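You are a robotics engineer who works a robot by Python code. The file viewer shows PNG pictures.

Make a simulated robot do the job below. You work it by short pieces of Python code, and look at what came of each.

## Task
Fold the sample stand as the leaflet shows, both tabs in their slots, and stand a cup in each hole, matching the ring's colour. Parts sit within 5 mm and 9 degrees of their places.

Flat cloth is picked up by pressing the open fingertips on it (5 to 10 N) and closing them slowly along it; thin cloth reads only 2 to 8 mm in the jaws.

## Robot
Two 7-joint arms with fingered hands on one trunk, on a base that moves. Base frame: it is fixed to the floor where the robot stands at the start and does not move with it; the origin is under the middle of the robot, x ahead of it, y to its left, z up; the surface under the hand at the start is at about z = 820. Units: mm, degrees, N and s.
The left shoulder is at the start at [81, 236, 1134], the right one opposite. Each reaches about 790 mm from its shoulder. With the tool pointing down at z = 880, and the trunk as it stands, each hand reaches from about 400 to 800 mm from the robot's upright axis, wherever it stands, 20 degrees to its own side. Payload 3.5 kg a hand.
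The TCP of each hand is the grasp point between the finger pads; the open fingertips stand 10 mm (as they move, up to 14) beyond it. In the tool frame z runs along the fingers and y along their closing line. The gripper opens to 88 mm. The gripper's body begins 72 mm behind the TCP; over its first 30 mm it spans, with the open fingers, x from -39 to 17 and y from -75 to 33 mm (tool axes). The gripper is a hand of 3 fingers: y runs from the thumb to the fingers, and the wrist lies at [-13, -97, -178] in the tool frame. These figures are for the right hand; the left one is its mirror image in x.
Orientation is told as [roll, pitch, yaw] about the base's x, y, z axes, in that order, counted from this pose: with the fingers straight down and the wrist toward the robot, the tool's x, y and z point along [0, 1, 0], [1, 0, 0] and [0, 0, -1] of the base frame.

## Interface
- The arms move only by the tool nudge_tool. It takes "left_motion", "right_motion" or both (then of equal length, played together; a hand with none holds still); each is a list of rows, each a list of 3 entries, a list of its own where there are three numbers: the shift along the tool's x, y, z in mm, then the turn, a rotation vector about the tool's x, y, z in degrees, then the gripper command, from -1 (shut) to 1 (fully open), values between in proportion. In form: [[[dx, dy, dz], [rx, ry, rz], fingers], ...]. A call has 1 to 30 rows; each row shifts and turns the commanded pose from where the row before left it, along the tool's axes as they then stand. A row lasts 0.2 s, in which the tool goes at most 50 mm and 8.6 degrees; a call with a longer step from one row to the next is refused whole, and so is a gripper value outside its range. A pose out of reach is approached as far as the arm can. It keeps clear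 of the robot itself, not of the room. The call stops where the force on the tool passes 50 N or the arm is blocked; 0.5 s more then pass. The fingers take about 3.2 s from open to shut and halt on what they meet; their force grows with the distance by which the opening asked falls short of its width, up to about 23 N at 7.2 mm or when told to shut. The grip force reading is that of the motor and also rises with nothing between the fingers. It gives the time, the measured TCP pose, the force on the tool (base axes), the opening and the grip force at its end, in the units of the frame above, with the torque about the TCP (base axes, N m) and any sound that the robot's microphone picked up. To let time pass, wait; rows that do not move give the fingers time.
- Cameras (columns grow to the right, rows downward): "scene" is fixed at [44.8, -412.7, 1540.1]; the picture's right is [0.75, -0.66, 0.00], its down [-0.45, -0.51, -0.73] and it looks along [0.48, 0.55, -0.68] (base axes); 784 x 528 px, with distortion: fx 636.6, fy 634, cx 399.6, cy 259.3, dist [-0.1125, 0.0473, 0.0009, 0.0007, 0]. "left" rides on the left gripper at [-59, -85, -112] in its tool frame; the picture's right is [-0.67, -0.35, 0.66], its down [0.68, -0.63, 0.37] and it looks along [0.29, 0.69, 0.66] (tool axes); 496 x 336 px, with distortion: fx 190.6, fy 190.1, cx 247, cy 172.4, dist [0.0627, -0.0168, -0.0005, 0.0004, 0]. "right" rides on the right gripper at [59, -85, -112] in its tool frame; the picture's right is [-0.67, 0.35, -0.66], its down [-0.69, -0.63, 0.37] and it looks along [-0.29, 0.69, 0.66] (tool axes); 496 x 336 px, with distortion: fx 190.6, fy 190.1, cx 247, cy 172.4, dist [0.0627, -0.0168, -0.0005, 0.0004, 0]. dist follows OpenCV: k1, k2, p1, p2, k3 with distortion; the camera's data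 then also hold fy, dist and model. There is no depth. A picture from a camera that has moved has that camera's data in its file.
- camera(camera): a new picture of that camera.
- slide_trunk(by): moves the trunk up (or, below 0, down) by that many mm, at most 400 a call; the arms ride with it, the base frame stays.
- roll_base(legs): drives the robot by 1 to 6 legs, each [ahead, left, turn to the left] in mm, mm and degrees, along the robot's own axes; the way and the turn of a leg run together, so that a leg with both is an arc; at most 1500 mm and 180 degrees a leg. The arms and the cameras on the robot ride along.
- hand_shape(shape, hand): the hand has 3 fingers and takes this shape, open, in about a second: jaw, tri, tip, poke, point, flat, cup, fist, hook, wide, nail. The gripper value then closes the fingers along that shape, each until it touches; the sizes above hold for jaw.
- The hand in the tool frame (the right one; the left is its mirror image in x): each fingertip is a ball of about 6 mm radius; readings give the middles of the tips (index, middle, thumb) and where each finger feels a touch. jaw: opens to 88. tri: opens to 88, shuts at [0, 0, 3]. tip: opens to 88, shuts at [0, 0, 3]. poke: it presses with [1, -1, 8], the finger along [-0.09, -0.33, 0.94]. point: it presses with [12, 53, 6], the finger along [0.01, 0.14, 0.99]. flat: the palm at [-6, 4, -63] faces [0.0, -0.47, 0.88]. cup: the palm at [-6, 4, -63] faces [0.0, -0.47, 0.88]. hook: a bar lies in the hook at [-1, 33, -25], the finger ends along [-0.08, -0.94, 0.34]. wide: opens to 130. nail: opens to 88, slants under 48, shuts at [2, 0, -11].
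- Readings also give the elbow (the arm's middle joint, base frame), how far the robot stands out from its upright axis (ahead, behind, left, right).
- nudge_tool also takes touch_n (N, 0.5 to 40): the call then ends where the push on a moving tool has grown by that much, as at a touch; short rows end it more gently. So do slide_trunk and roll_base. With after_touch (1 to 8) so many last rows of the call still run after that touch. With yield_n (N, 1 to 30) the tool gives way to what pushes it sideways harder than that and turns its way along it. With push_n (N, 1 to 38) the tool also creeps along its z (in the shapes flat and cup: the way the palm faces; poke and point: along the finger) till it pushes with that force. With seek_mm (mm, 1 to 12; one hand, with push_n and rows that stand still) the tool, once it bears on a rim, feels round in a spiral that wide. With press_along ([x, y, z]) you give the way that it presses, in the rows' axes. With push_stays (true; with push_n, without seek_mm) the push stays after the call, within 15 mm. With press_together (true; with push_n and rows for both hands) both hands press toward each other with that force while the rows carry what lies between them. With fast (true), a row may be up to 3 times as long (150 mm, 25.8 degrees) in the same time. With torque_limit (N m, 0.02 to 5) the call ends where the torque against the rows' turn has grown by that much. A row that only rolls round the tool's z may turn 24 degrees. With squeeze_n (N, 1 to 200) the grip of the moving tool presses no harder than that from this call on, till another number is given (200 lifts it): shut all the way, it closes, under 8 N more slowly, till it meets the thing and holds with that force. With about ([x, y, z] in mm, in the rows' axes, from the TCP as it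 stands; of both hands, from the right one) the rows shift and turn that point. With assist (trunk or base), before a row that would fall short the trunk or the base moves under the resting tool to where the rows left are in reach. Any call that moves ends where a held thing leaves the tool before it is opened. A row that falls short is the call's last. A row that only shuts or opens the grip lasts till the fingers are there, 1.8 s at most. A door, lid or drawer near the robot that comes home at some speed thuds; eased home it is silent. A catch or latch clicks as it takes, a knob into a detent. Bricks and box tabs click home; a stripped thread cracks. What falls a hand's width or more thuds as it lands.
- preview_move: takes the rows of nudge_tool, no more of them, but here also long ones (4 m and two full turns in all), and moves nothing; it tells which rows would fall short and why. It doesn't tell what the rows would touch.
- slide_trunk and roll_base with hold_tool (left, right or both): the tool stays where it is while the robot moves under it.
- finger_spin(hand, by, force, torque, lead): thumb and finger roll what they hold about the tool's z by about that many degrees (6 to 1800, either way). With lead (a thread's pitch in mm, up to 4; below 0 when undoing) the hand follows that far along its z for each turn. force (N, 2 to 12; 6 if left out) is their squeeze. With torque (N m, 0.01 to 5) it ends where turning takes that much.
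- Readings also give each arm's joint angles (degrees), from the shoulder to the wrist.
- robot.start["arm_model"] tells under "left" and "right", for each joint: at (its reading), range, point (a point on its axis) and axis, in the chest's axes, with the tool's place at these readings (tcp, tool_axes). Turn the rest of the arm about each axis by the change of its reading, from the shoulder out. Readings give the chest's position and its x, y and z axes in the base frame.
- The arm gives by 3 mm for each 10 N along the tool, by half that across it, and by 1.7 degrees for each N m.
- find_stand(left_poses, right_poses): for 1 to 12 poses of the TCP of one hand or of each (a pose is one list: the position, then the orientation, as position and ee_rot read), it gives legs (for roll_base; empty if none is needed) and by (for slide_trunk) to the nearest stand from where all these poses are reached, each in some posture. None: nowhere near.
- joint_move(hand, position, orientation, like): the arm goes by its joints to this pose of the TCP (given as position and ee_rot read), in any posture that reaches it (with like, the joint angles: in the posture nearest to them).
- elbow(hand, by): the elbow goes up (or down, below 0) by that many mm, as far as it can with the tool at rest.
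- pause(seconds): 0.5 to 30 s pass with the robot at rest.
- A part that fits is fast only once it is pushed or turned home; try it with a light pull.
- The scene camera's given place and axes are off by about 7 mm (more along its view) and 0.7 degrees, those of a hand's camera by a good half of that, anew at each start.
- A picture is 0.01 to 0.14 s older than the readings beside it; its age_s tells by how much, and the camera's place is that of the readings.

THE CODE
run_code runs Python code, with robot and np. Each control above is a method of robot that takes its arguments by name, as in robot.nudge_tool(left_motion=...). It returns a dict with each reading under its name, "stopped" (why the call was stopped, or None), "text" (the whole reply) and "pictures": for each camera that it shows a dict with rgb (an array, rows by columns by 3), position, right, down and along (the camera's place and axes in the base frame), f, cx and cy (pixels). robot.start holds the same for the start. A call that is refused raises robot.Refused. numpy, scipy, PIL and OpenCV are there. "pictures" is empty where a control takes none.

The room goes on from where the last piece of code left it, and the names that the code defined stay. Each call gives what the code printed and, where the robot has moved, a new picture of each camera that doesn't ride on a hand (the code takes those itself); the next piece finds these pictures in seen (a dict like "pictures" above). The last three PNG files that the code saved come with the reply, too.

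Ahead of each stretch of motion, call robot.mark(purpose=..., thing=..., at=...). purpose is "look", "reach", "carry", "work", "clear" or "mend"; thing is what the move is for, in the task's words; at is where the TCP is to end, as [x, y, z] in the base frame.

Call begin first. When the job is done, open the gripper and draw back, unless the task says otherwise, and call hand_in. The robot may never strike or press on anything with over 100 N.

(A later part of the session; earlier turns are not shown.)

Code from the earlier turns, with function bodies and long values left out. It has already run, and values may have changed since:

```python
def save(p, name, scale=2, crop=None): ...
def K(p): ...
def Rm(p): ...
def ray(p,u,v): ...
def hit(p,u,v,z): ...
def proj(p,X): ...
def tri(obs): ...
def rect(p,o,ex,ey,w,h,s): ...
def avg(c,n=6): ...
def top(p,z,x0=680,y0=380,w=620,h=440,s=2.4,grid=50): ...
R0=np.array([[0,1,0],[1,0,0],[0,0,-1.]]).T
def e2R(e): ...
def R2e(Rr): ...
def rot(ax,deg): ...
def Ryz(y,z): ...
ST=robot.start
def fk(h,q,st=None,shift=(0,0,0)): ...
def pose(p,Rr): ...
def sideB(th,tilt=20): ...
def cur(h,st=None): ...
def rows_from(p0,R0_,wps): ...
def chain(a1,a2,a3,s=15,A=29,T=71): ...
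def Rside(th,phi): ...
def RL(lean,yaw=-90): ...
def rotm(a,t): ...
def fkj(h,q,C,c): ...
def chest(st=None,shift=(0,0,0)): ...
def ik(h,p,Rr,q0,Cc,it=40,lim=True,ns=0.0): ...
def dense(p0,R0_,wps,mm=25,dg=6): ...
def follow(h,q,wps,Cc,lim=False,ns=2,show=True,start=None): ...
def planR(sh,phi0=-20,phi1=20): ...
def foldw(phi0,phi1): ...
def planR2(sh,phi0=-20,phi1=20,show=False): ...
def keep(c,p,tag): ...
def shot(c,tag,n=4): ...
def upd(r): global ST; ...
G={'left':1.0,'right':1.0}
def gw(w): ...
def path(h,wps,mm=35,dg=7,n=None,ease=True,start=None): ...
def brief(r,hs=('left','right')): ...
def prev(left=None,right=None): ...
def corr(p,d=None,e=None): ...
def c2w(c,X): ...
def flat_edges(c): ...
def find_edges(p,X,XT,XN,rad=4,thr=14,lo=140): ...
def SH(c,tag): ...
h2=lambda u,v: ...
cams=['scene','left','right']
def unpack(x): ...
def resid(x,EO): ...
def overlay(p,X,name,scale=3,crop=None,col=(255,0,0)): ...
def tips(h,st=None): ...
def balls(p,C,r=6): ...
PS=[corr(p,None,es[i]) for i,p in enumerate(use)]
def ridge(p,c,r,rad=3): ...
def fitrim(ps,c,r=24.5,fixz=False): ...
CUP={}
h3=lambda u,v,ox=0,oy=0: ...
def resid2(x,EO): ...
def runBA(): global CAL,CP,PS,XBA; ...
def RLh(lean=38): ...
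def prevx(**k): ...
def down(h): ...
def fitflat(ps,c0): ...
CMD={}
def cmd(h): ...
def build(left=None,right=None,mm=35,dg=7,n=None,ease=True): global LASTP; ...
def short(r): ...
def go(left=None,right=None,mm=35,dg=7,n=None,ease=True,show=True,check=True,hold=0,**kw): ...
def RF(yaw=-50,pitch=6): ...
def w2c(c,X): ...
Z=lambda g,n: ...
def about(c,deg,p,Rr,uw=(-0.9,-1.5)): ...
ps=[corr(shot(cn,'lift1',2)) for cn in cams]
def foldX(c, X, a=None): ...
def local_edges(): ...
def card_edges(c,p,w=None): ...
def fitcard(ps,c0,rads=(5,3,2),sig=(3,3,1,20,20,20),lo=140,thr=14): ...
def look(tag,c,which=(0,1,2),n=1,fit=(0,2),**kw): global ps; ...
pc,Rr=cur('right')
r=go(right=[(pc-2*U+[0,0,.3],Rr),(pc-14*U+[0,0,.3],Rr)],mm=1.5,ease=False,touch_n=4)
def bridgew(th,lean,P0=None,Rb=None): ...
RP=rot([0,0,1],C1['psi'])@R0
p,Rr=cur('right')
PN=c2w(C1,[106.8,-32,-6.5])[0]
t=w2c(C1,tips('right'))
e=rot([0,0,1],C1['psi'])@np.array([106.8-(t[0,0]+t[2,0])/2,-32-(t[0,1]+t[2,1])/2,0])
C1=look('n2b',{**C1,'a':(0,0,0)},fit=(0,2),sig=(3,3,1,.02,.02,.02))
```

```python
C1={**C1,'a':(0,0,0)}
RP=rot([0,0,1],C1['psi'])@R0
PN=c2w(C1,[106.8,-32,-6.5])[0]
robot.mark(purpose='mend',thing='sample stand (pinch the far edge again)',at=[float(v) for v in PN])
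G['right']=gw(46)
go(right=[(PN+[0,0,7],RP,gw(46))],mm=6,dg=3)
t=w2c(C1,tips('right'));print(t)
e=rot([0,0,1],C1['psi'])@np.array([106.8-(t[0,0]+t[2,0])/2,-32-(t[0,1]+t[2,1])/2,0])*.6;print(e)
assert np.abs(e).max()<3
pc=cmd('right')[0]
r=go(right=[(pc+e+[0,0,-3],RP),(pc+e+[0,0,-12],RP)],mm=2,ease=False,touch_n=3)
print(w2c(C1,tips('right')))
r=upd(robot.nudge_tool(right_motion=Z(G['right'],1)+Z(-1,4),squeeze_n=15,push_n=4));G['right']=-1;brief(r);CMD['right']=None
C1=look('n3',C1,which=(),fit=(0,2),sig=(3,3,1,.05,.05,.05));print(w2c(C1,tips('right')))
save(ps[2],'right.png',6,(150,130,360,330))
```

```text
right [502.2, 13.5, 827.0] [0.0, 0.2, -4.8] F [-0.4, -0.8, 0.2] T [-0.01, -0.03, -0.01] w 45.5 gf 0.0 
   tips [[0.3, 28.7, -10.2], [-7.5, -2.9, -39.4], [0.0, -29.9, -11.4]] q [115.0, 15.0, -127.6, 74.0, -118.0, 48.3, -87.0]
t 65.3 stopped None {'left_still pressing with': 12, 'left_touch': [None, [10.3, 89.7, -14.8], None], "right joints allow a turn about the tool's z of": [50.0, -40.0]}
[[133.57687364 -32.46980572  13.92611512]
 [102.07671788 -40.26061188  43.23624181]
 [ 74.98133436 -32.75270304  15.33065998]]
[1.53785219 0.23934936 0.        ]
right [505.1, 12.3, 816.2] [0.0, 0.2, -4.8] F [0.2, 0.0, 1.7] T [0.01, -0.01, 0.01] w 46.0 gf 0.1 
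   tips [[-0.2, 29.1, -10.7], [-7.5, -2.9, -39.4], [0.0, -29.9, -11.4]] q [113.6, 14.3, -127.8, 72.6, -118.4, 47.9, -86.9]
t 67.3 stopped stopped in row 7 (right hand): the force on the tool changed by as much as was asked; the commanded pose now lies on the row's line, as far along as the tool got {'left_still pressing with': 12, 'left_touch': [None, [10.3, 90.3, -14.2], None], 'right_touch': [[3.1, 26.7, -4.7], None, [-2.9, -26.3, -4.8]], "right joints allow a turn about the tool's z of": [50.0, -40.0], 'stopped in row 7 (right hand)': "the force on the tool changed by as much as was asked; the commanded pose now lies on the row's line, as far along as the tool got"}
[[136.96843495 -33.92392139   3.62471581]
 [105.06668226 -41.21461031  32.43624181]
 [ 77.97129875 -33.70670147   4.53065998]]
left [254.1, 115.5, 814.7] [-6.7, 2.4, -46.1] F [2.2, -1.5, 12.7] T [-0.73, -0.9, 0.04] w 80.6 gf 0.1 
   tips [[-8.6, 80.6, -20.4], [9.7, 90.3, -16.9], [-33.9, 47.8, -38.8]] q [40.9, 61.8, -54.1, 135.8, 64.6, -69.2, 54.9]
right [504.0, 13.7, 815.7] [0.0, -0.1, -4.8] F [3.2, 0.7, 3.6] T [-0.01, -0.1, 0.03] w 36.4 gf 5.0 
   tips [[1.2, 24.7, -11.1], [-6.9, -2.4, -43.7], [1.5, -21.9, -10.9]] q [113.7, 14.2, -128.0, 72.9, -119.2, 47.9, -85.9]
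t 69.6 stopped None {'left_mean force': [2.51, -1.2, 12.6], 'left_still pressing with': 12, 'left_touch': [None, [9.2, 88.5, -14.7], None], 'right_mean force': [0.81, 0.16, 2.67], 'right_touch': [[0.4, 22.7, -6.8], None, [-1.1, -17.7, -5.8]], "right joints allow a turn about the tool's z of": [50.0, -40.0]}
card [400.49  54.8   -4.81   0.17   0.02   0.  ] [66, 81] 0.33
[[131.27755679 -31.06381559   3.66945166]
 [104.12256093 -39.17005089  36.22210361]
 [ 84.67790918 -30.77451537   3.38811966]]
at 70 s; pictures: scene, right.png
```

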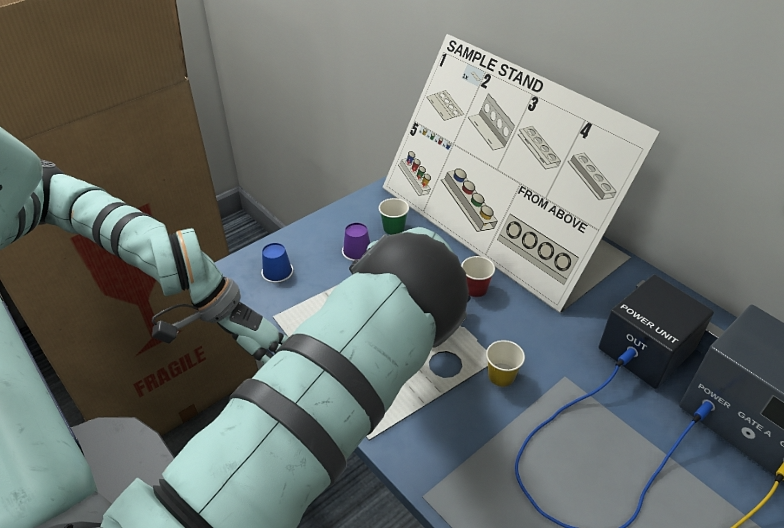

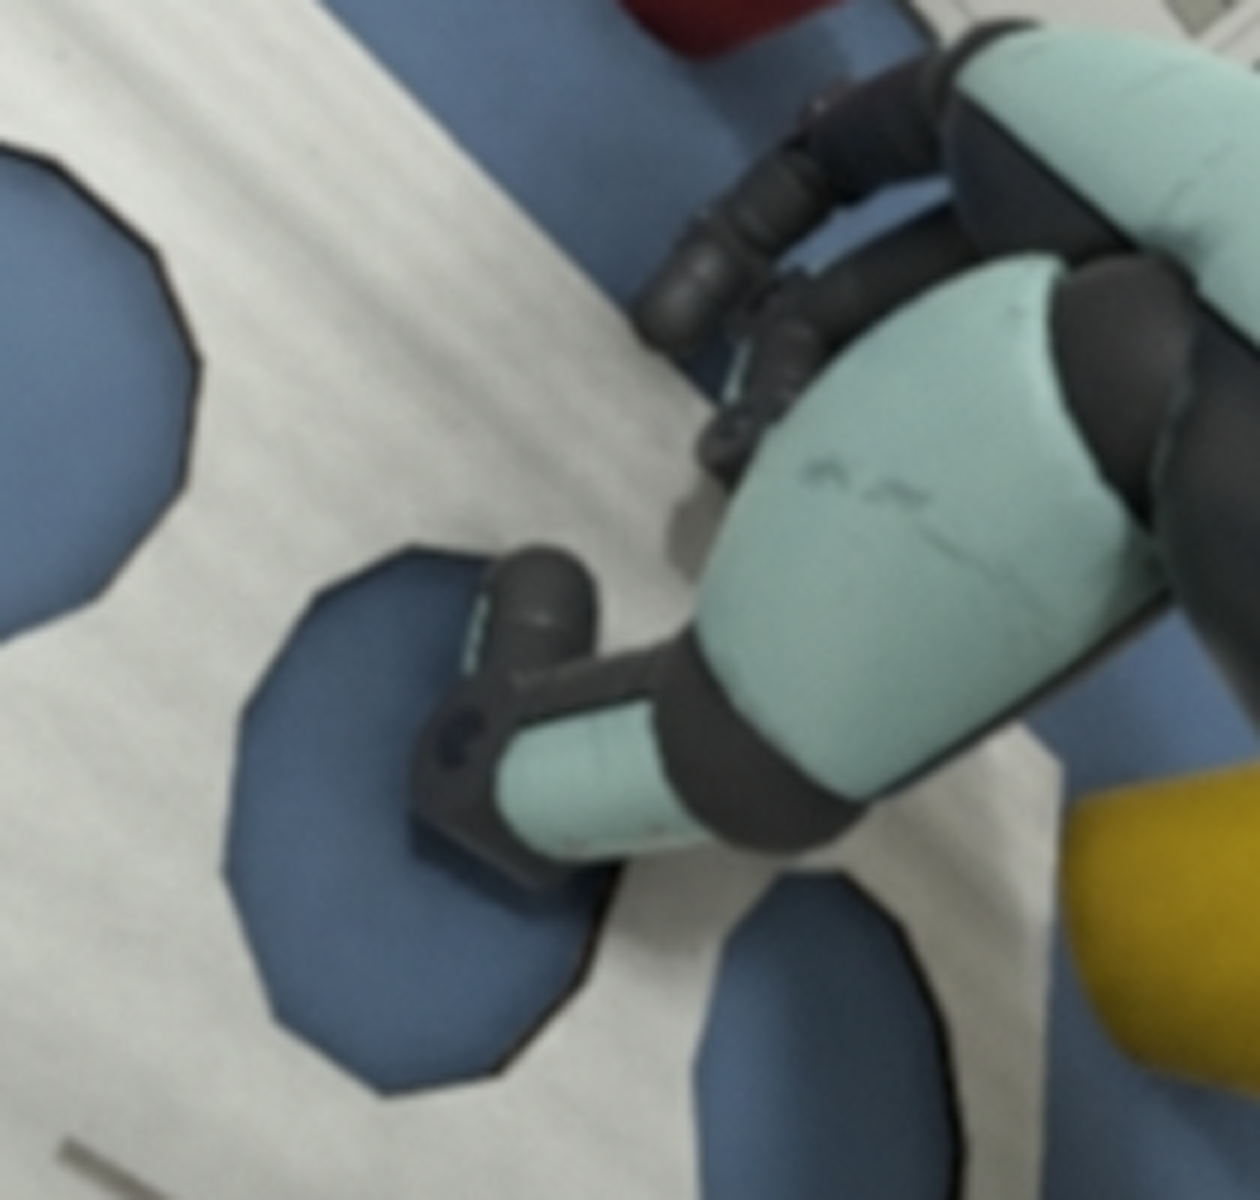

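```python
PG,RG=cur('right');PG=PG+[.7,0,0];o=tips('left')[1]
def yawed(d,p,Rr): Q=rot([0,0,1],d);return o+Q@(p-o),Q@Rr
robot.mark(purpose='mend',thing='sample stand (turn the card back, clear of the yellow cup)',at=[float(v) for v in yawed(3.6,PG,RG)[0]])
r=go(right=[yawed(3.6,PG,RG)],mm=3,hold=2)
C1=look('n4',{**C1,'psi':-2,'y0':58.5},which=(2,),fit=(0,2),rads=(8,5,3,2),sig=(3,3,1,.05,.05,.05));print(w2c(C1,tips('right')))
```

```text
right [504.2, 23.9, 815.4] [0.1, -0.2, -1.1] F [-1.5, -4.0, 6.0] T [0.06, -0.03, -0.06] w 35.9 gf 4.8 
   tips [[0.8, 24.2, -10.7], [-6.9, -2.4, -43.7], [-0.2, -24.2, -12.2]] q [113.1, 13.6, -127.5, 71.3, -119.0, 45.7, -88.7]
t 71.2 stopped None {'left_mean force': [1.29, 0.14, 13.39], 'left_still pressing with': 12, 'left_touch': [None, [9.8, 88.7, -12.0], None], 'right_mean force': [-1.33, -4.0, 4.98], 'right_touch': [[0.7, 21.2, -7.0], None, [-2.6, -18.5, -5.9]], "right joints allow a turn about the tool's z of": [50.0, -30.0]}
card [398.72  58.48  -2.65   0.17   0.02  -0.  ] [67, 85] 0.31
[[131.09672708 -28.23792535   3.01214749]
 [104.60120443 -36.71481586  35.90560591]
 [ 82.73658189 -30.54862454   4.34144322]]
at 71 s; pictures: scene, right.png
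```

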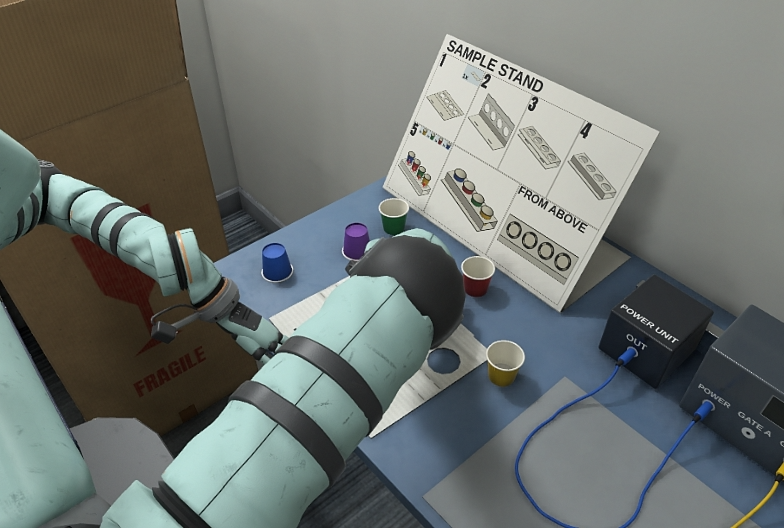

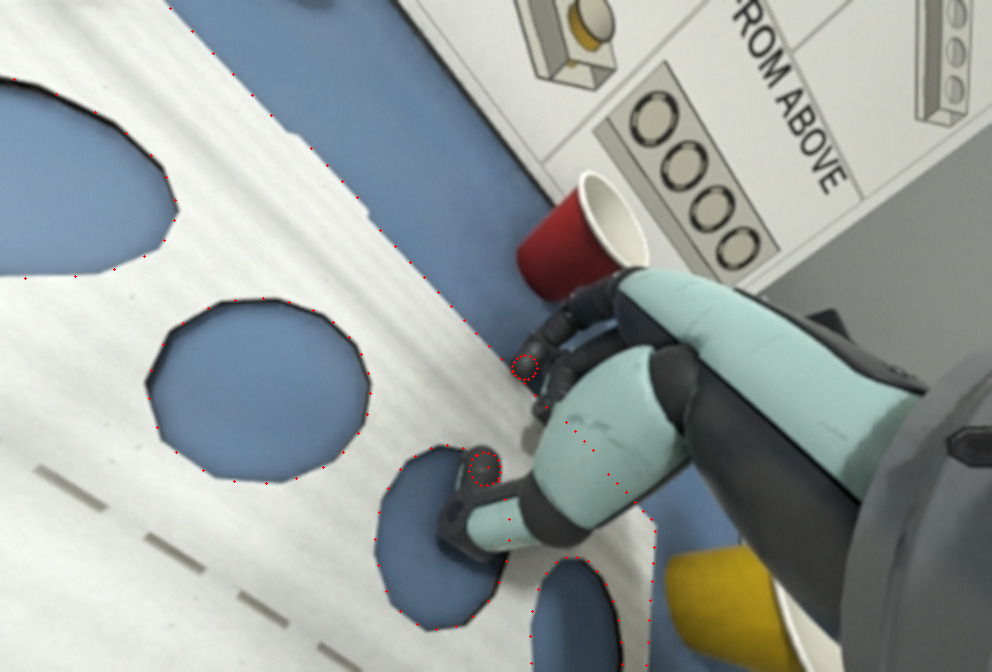

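```python
C1={**C1,'a':(0,0,0)}
PG,RG=cmd('right');PG=PG+[-.3,-.6,1.3]
robot.mark(purpose='work',thing='sample stand (first fold)',at=[float(v) for v in about(C1,33,PG,RG)[0]])
r=go(right=[about(C1,a,PG,RG) for a in (0,2,4,6)],mm=2.5,dg=4,hold=2)
C2=look('n5',{**C1,'a':(6,0,0)},which=(1,2),fit=(0,2),rads=(8,5,3,2),sig=(3,3,1,5,1,1));print(w2c(C1,tips('right')))
```

```text
right [506.4, 25.7, 826.9] [-0.2, -5.9, -1.0] F [-4.9, 0.6, -0.4] T [-0.04, 0.02, 0.05] w 34.2 gf 15.5 
   tips [[0.9, 23.0, -10.4], [-6.6, -3.0, -47.9], [0.9, -22.9, -10.4]] q [115.8, 13.2, -129.5, 76.2, -129.4, 48.0, -77.5]
t 73.9 stopped None {'left_mean force': [0.21, -0.02, 11.78], 'left_still pressing with': 12, 'left_touch': [None, [8.9, 89.0, -13.5], None], 'right_mean force': [-1.67, -0.29, -0.22], 'right_touch': [[-2.8, 20.7, -4.6], None, [-2.5, -18.9, -5.0]], "right joints allow a turn about the tool's z of": [50.0, -110.0]}
card [399.64  59.82  -2.4    5.69  -0.08   0.16] [69, 84] 0.35
[[130.85211518 -26.20885667  16.43230863]
 [101.35681318 -34.43007186  51.08687227]
 [ 85.21416301 -27.52267688  11.71413119]]
at 74 s; pictures: scene, left.png, right.png
```

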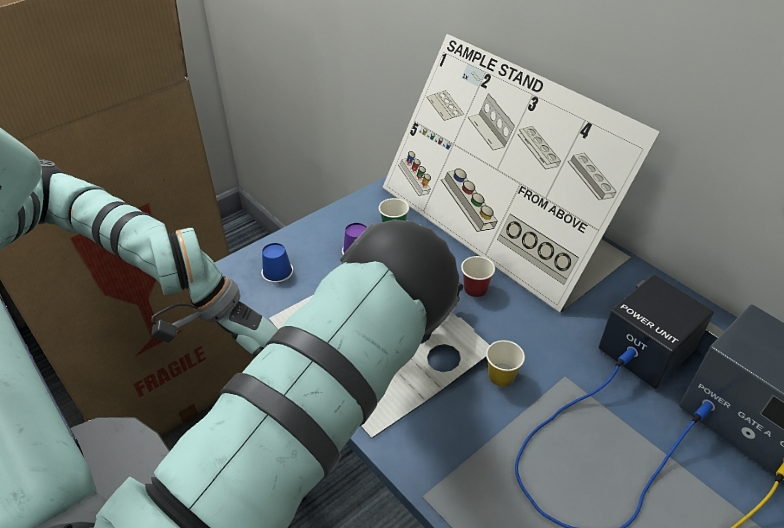

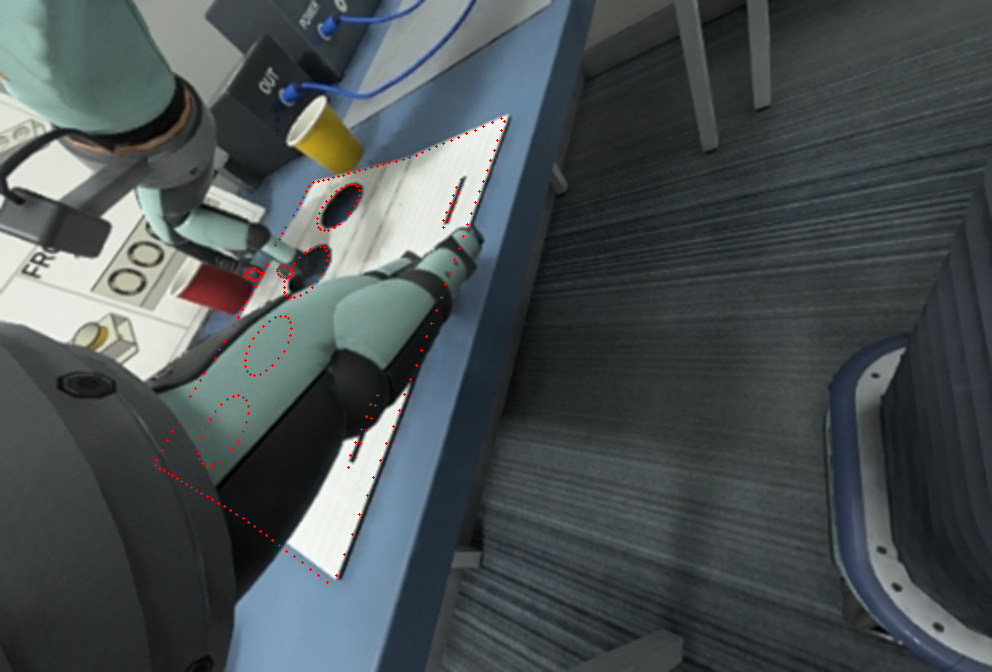

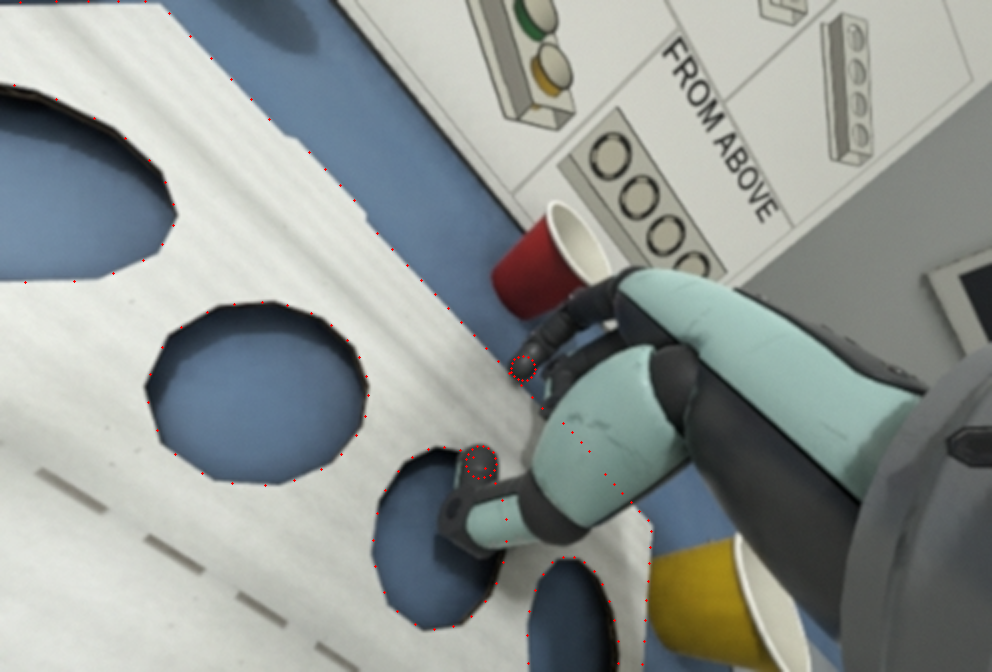

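```python
C1={**C2,'a':(0,0,0)}
PG,RG=about(C1,-6,*cmd('right'))
r=go(right=[about(C1,a,PG,RG) for a in (9,12,15,18,21,24)],mm=5,dg=3,hold=3)
C2=look('n6',{**C1,'a':(23,0,0)},which=(1,2),fit=(0,2),rads=(8,5,3,2),sig=(3,3,1,5,3,3));print(w2c(C1,tips('right')))
for A in (33,36,40,45): print(A,prevx(right=[about(C1,a,PG,RG) for a in np.linspace(27,A,4)],mm=4,dg=2)[:150])
```

```text
right [498.9, 25.2, 859.1] [-0.7, -23.9, -0.8] F [-0.5, 0.5, -1.6] T [-0.07, 0.02, 0.11] w 34.0 gf 15.1 
   tips [[-0.3, 23.8, -10.7], [-7.4, -1.1, -48.7], [0.9, -22.9, -10.4]] q [120.1, 11.1, -132.5, 88.2, -158.0, 67.6, -57.6]
t 76.1 stopped None {'left_mean force': [-0.09, 0.22, 11.74], 'left_still pressing with': 12, 'left_touch': [None, [9.2, 88.4, -12.9], None], 'right_mean force': [-0.54, 0.08, -1.16], 'right_touch': [[-3.4, 21.2, -5.5], None, [-1.9, -19.4, -4.4]], "right joints allow a turn about the tool's z of": [80.0, -10.0]}
card [400.43  58.99  -2.49  19.13   4.68   1.58] [85, 90] 0.3
[[118.04037519 -30.12366964  55.3538668 ]
 [ 80.04560299 -37.81963051  80.08420184]
 [ 75.45538473 -30.11296322  36.14609565]]
33 every row is in reach
right fingertips at the last pose, as now bent (base frame): [[505.0, 26.0, 897.0], [464.0, 19.0, 916.0], [466.0, 26.0, 872.0]]
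36 right hand would fall short: row 6 (row 6: the arm would meet the robot's body; short by 3.0 mm and 2.0 degrees; another posture of the arm reaches th
40 right hand would fall short: row 6, 7, 8 (row 6: the arm would meet the robot's body; short by 3.0 mm and 2.0 degrees; another posture of the arm reac
45 right hand would fall short: row 7, 8, 9, 10, 11 (row 7: the arm would meet the robot's body; short by 4.0 mm and 2.0 degrees; another posture of the
at 76 s; pictures: scene, left.png, right.png
```

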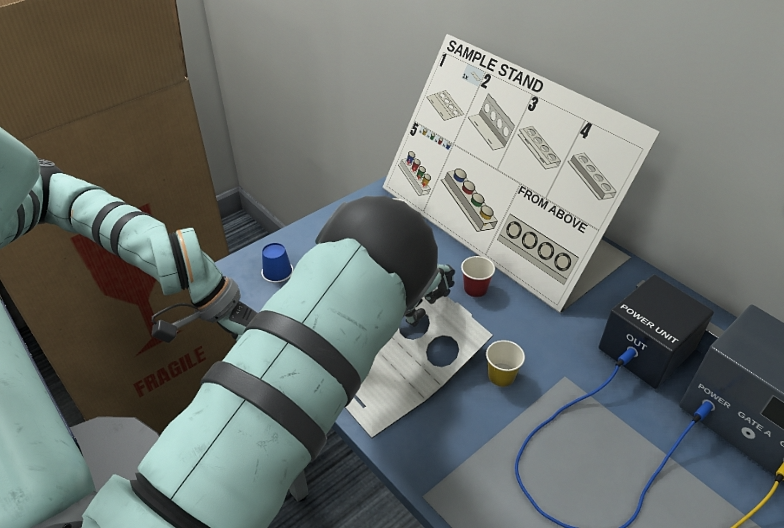

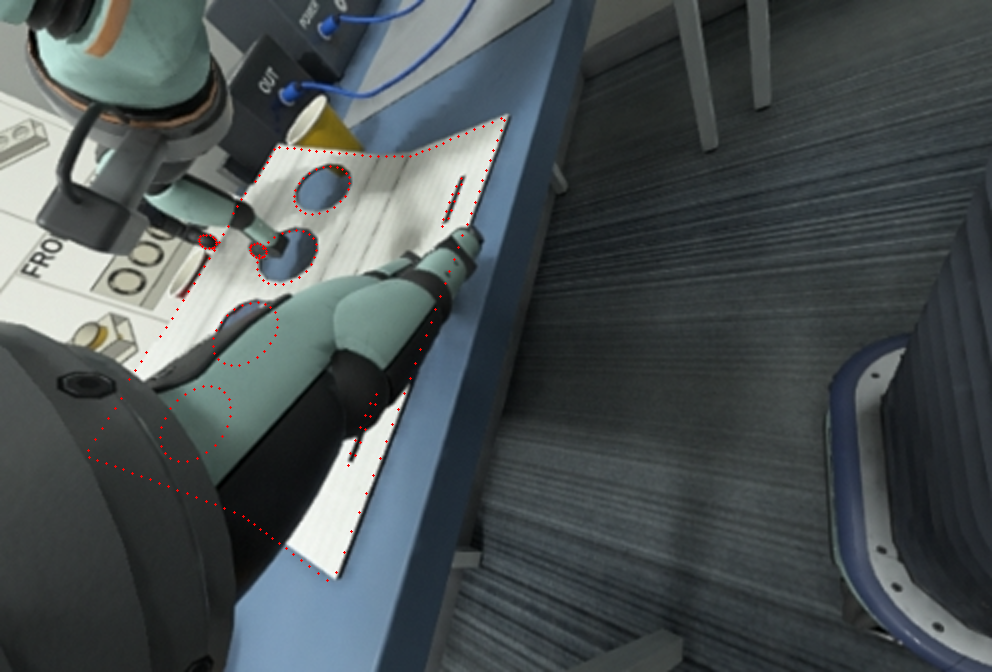

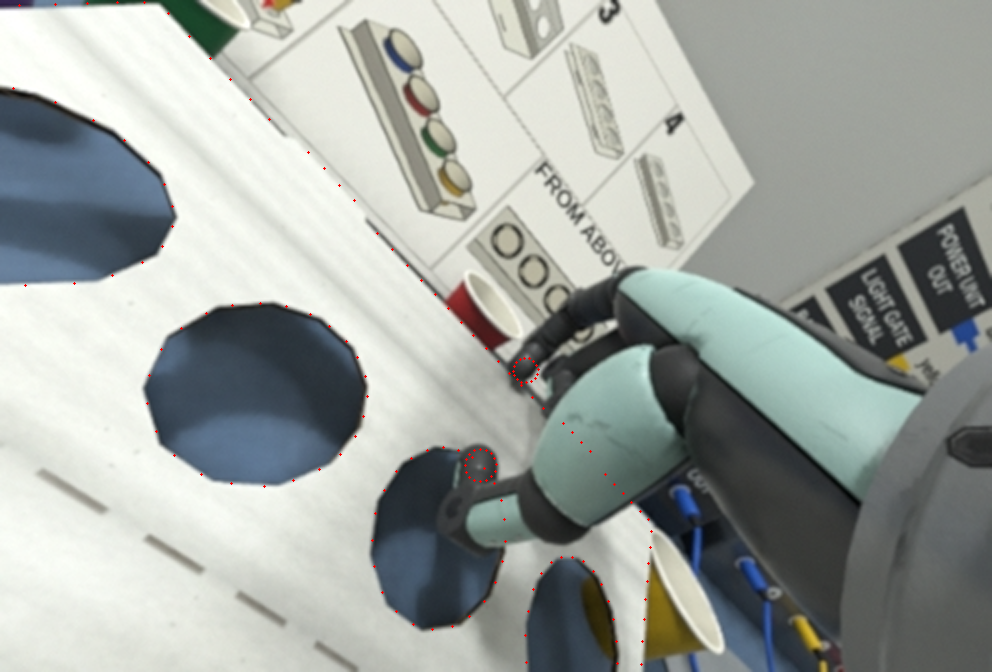

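```python
r=go(right=[about(C1,a,PG,RG) for a in (27,30,33)],mm=4,dg=2,hold=2)
C2=look('n7',{**C2,'a':(27,5,2)},which=(),fit=(0,2),rads=(8,5,3,2),sig=(3,3,1,5,3,3))
pc,Rr=cmd('right')
robot.mark(purpose='reach',thing='sample stand (index under the raised far edge)',at=[float(v) for v in pc])
G['right']=gw(50)
r=go(right=[(pc,Rr,gw(50))],n=2)
C3=look('n8',{**C2,'a':(22,1,0)},which=(0,1,2),fit=(0,),rads=(12,8,5,3,2),sig=(1,1,.5,10,3,3));print(w2c(C1,tips('right')))
```

```text
right [491.5, 25.5, 874.4] [-1.0, -33.1, -0.6] F [0.8, -0.9, -0.7] T [-0.07, -0.06, 0.1] w 34.1 gf 15.0 
   tips [[-0.3, 23.8, -10.7], [-7.4, -1.1, -48.7], [0.5, -23.4, -9.6]] q [124.2, 5.5, -138.1, 92.4, -164.4, 77.1, -49.2]
t 78.0 stopped None {'left_mean force': [-0.12, 0.05, 11.8], 'left_still pressing with': 12, 'left_touch': [None, [9.0, 89.3, -12.9], None], 'right_mean force': [1.45, -0.61, -0.7], 'right_touch': [[-3.2, 20.7, -6.6], None, [-1.5, -18.8, -3.9]], "right joints allow a turn about the tool's z of": [290.0, 0.0]}
card [400.16  58.77  -2.51  28.15   5.31   2.87] [99, 89] 0.37
right [491.3, 25.7, 874.8] [-0.8, -33.2, -0.7] F [-0.2, -0.5, -0.4] T [0.01, -0.01, -0.01] w 49.7 gf 0.0 
   tips [[-0.3, 31.5, -9.4], [-7.1, -3.0, -40.2], [-0.3, -31.3, -10.4]] q [124.2, 5.5, -138.0, 92.3, -164.2, 77.1, -49.2]
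t 79.7 stopped None {'left_mean force': [-0.1, 0.15, 11.9], 'left_still pressing with': 12, 'left_touch': [None, [9.0, 88.4, -12.1], None], 'right_mean force': [0.2, -0.46, -0.57], "right joints allow a turn about the tool's z of": [290.0, 0.0]}
card [400.1   58.23  -2.62   2.28   0.26   0.42] [109] 0.1
[[114.20999005 -29.79879418  76.74292325]
 [ 68.63480025 -37.51977521  83.70126548]
 [ 61.13650875 -31.35564292  43.19263557]]
at 80 s; pictures: scene, scene.png, left.png, right.png
```

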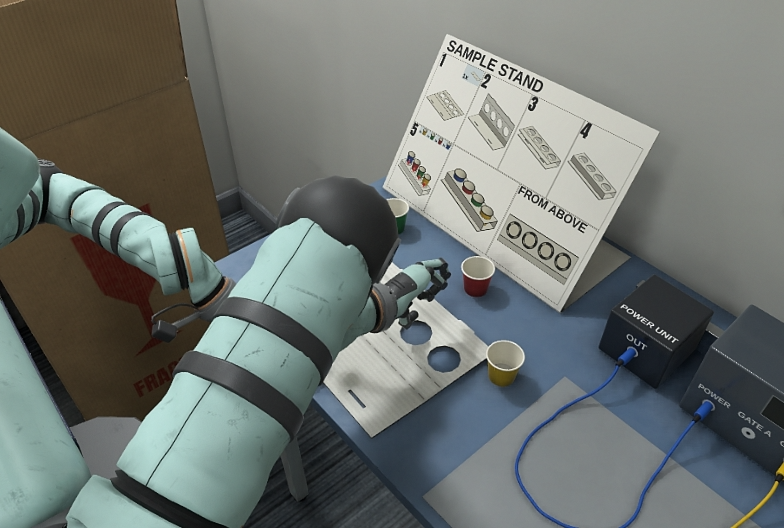

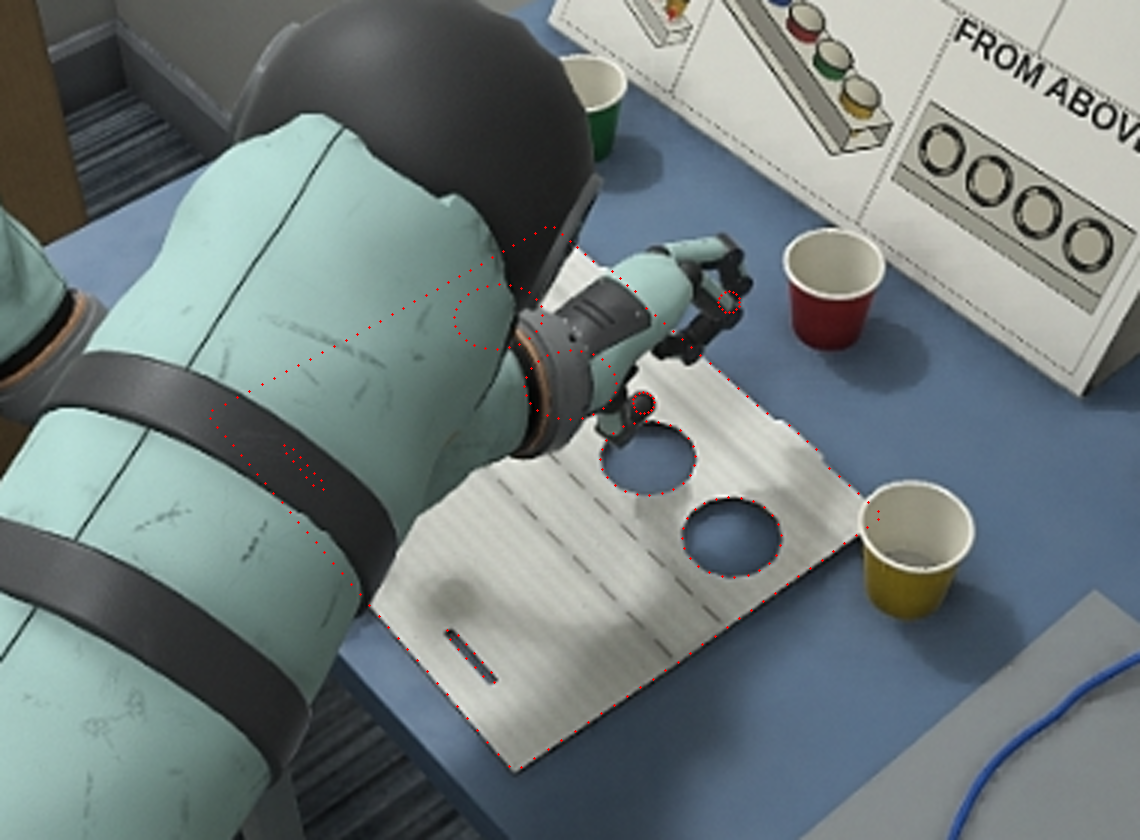

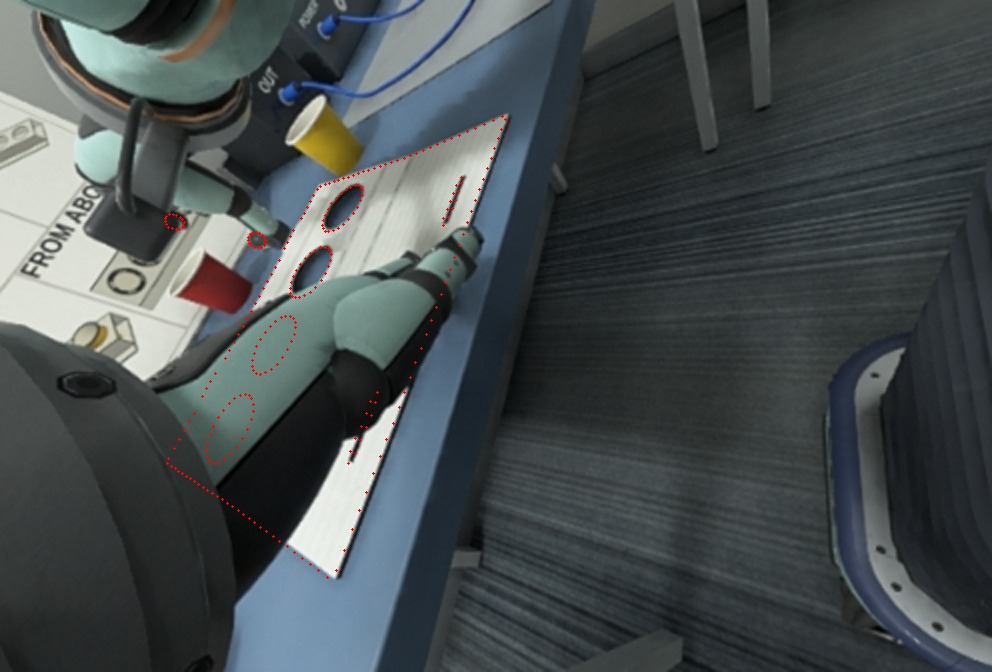

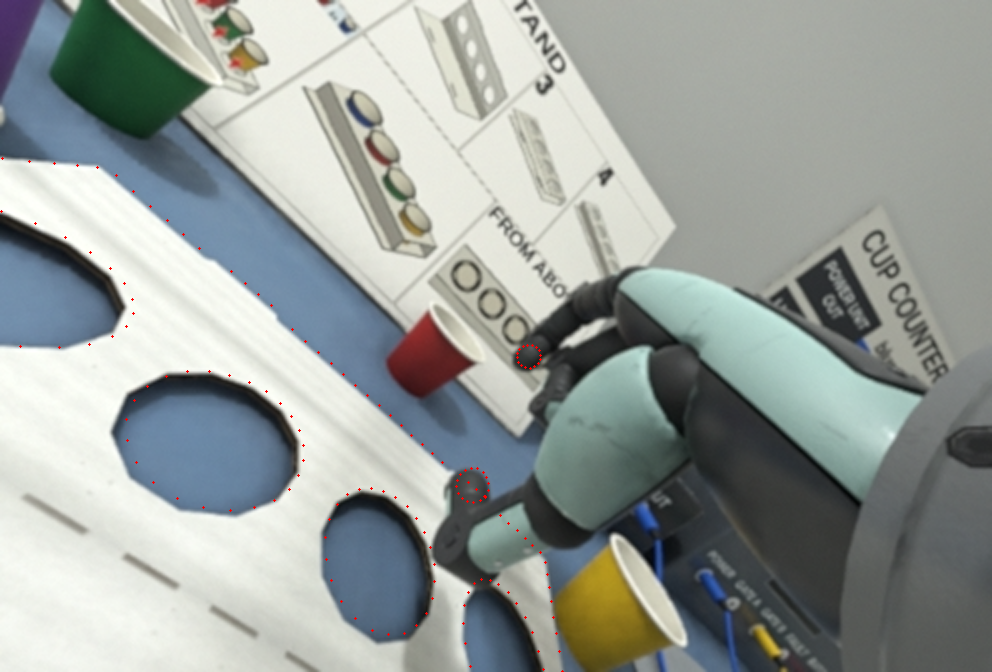

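```python
for k in (0,2): fitcard([ps[k]],C3,sig=(1,1,.5,10,.05,.05))
C3=look('n9',C3,which=(2,),fit=(0,),sig=(1,1,.5,10,.05,.05))
fitcard([ps[2]],C3,sig=(1,1,.5,10,.05,.05))
for tag,a in (('n6',(20,4,1)),('n7',(28,5,2))):
    for cn in cams: print(tag,cn,end=' ');fitcard([corr(SH(cn,tag))],{**C3,'a':a},sig=(2,2,.5,10,10,10))
```

```text
card [400.09  58.2   -2.62   2.3    0.26   0.42] [108] 0.09
card [397.8   58.93  -2.6    2.16   0.25   0.42] [106] 0.28
card [400.09  58.2   -2.62   2.3    0.26   0.42] [108] 0.09
card [397.79  58.92  -2.6    2.17   0.25   0.42] [104] 0.28
n6 scene card [400.91  57.86  -2.87  19.87   5.21   0.48] [86] 0.12
n6 left card [399.02  57.26  -2.52  20.57   2.93   2.35] [139] 0.13
n6 right card [400.31  59.34  -2.69  19.73   3.75   2.14] [93] 0.18
n7 scene card [400.43  57.81  -2.71  27.66   5.07   3.54] [95] 0.11
n7 left card [398.71  57.25  -2.59  26.37   6.86   1.9 ] [152] 0.13
n7 right card [399.97  59.12  -2.68  29.21   3.69   3.92] [89] 0.2
at 80 s; pictures: right.png
```

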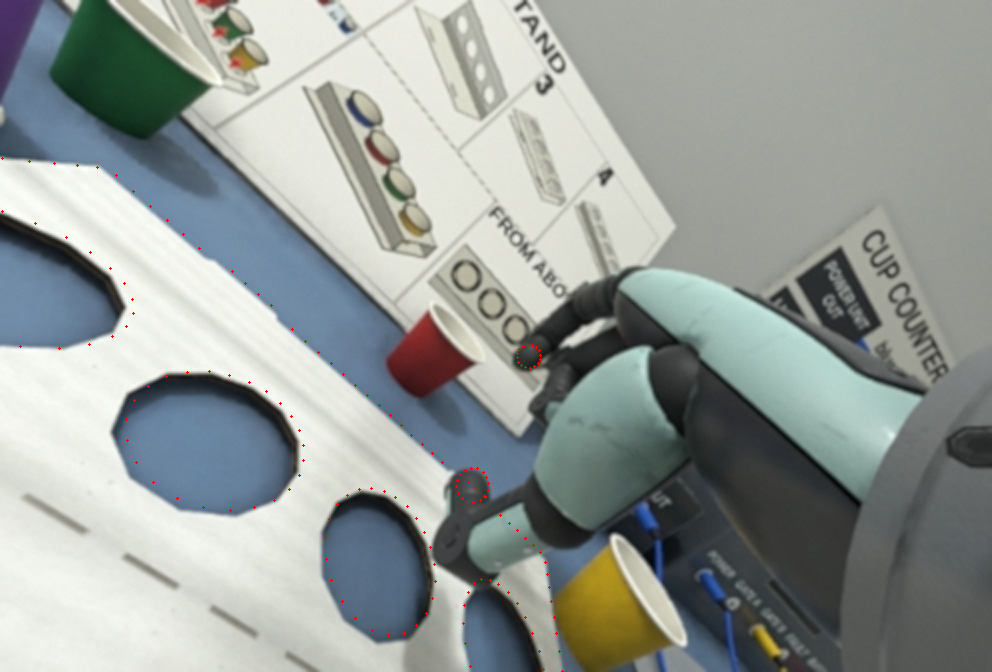

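```python
C1={**C3,'x0':399.6,'y0':58.6}
RI=rot([0,0,1],C1['psi'])@rot([0,1,0],8)@R0
TI=np.array(ST['right_fingertips'][0])
PI=c2w(C1,[136,-26,8])[0]-RI@TI
robot.mark(purpose='reach',thing='sample stand (raised far edge)',at=[float(v) for v in PI+[-5,0,-5]])
go(right=[(PI+[0,0,18],rot([0,1,0],-6)@RI),(PI,RI)],mm=12,dg=6)
print(w2c(C1,tips('right')))
r=go(right=[(PI+[0,0,-8],RI)],mm=1.5,ease=False,touch_n=1.5)
print(w2c(C1,tips('right')))
C3=look('i2',C1,which=(),fit=(2,),sig=(1,1,.5,10,.05,.05));print(w2c(C3,tips('right')), w2c(C3,foldX(C3,[[126.7,-26,0],[126.7,-26,-3]])))
save(ps[2],'right.png',6,(150,130,360,330))
```

```text
right [501.0, 27.5, 825.9] [0.1, 8.5, -2.4] F [0.6, 0.8, 0.0] T [-0.02, 0.01, 0.01] w 49.7 gf 0.1 
   tips [[-0.3, 31.5, -9.4], [-7.1, -3.0, -40.2], [-0.3, -31.3, -10.4]] q [110.5, 15.2, -120.3, 64.9, -105.0, 51.4, -109.7]
t 82.0 stopped None {'left_still pressing with': 12, 'left_touch': [None, [8.4, 89.3, -12.7], None], "right joints allow a turn about the tool's z of": [40.0, -40.0]}
[[135.2598118  -26.62442862   7.36657961]
 [105.71603375 -33.59152165  42.91590862]
 [ 73.29788708 -26.86379059  17.63802499]]
right [502.7, 27.8, 820.9] [-0.1, 8.3, -2.5] F [0.3, -0.4, -0.1] T [0.01, -0.05, -0.01] w 49.9 gf 0.0 
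   tips [[0.2, 30.1, -10.0], [-7.1, -3.0, -40.2], [-0.3, -31.3, -10.4]] q [110.1, 14.9, -120.5, 64.6, -105.5, 51.2, -109.2]
t 83.3 stopped stopped in row 4 (right hand): the force on the tool changed by as much as was asked; the commanded pose now lies on the row's line, as far along as the tool got {'left_still pressing with': 12, 'left_touch': [None, [9.3, 89.3, -12.9], None], 'right_touch': [[2.7, 29.1, -2.3], None, None], "right joints allow a turn about the tool's z of": [40.0, -40.0], 'stopped in row 4 (right hand)': "the force on the tool changed by as much as was asked; the commanded pose now lies on the row's line, as far along as the tool got"}
[[135.62773347 -25.77273122   3.27613471]
 [107.25102512 -33.07932117  37.95056573]
 [ 74.92989421 -26.39886375  12.53627869]]
card [400.4   59.79  -2.68   3.09   0.25   0.42] [91] 0.23
[[134.90665986 -26.85834531   3.27613471]
 [106.5376844  -34.1949021   37.95056573]
 [ 74.20951575 -27.54858534  12.53627869]] [[126.37999185 -26.           7.49941738]
 [126.5765019  -26.           4.50586033]]
at 83 s; pictures: scene, right.png
```

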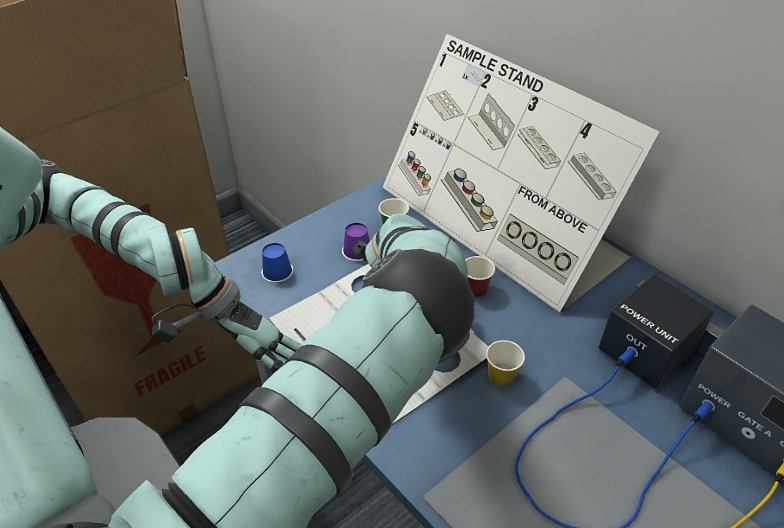

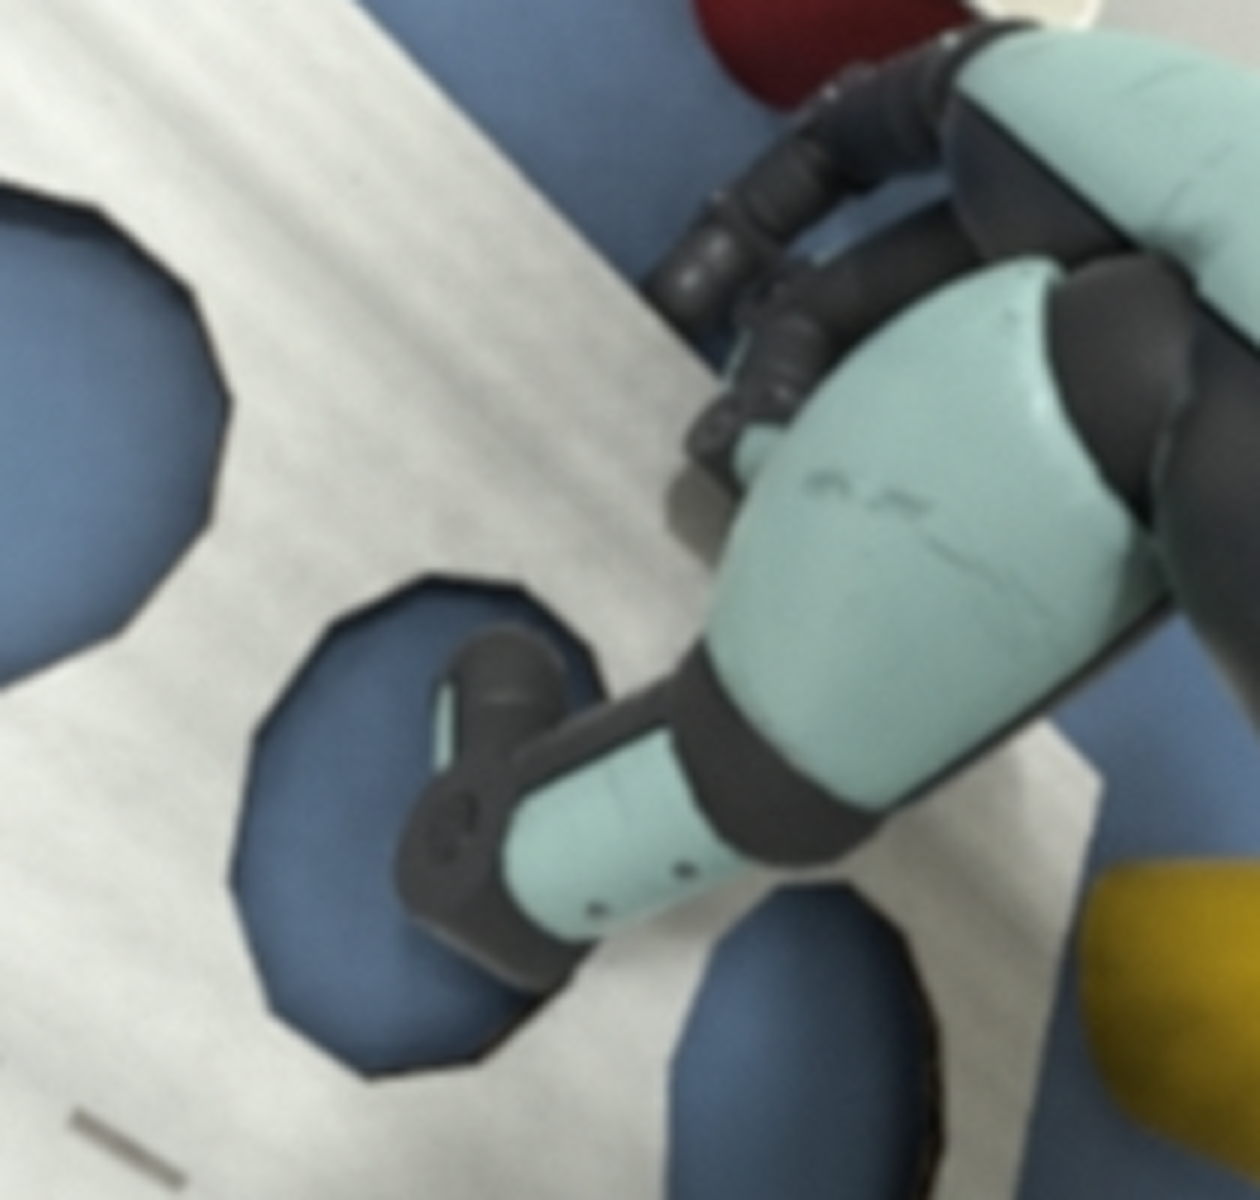

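```python
pc,Rr=cur('right');U=rot([0,0,1],C1['psi'])@[1,0,0]
robot.mark(purpose='work',thing='sample stand (first fold)',at=[340,30,940])
r=go(right=[(pc-18*U,Rr)],mm=2,ease=False,touch_n=3.5)
C3=look('i3',C1,which=(),fit=(0,),sig=(1,1,.5,10,1,1));fitcard([ps[2]],C3,sig=(1,1,.5,10,1,1));print(w2c(C3,tips('right')), w2c(C3,foldX(C3,[[126.7,-26,0],[126.7,-26,-3]])))
save(ps[2],'right.png',6,(150,130,360,330))
```

```text
right [496.9, 28.9, 822.1] [-0.1, 8.2, -2.5] F [2.8, -0.7, 0.6] T [-0.05, -0.03, 0.0] w 50.3 gf 0.0 
   tips [[0.1, 32.5, -9.1], [-7.1, -3.0, -40.2], [-0.3, -31.3, -10.4]] q [110.9, 15.3, -120.8, 66.7, -106.5, 51.1, -107.1]
t 85.0 stopped stopped in row 6 (right hand): the force on the tool changed by as much as was asked; the commanded pose now lies on the row's line, as far along as the tool got {'left_still pressing with': 12, 'left_touch': [None, [9.0, 89.2, -13.3], None], 'right_touch': [[0.2, 29.4, -6.9], None, None], "right joints allow a turn about the tool's z of": [40.0, -40.0], 'stopped in row 6 (right hand)': "the force on the tool changed by as much as was asked; the commanded pose now lies on the row's line, as far along as the tool got"}
card [399.88  58.03  -2.71   2.65   0.06   0.38] [77] 0.15
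card [400.28  58.97  -2.72   4.05  -1.89   0.88] [92] 0.18
[[131.75031334 -24.27861924   3.29769584]
 [101.07669142 -31.53465416  39.15545478]
 [ 68.78994356 -24.90271069  13.68481995]] [[126.46899523 -26.           6.17572379]
 [126.63064042 -26.           3.18008182]]
at 85 s; pictures: scene, right.png
```

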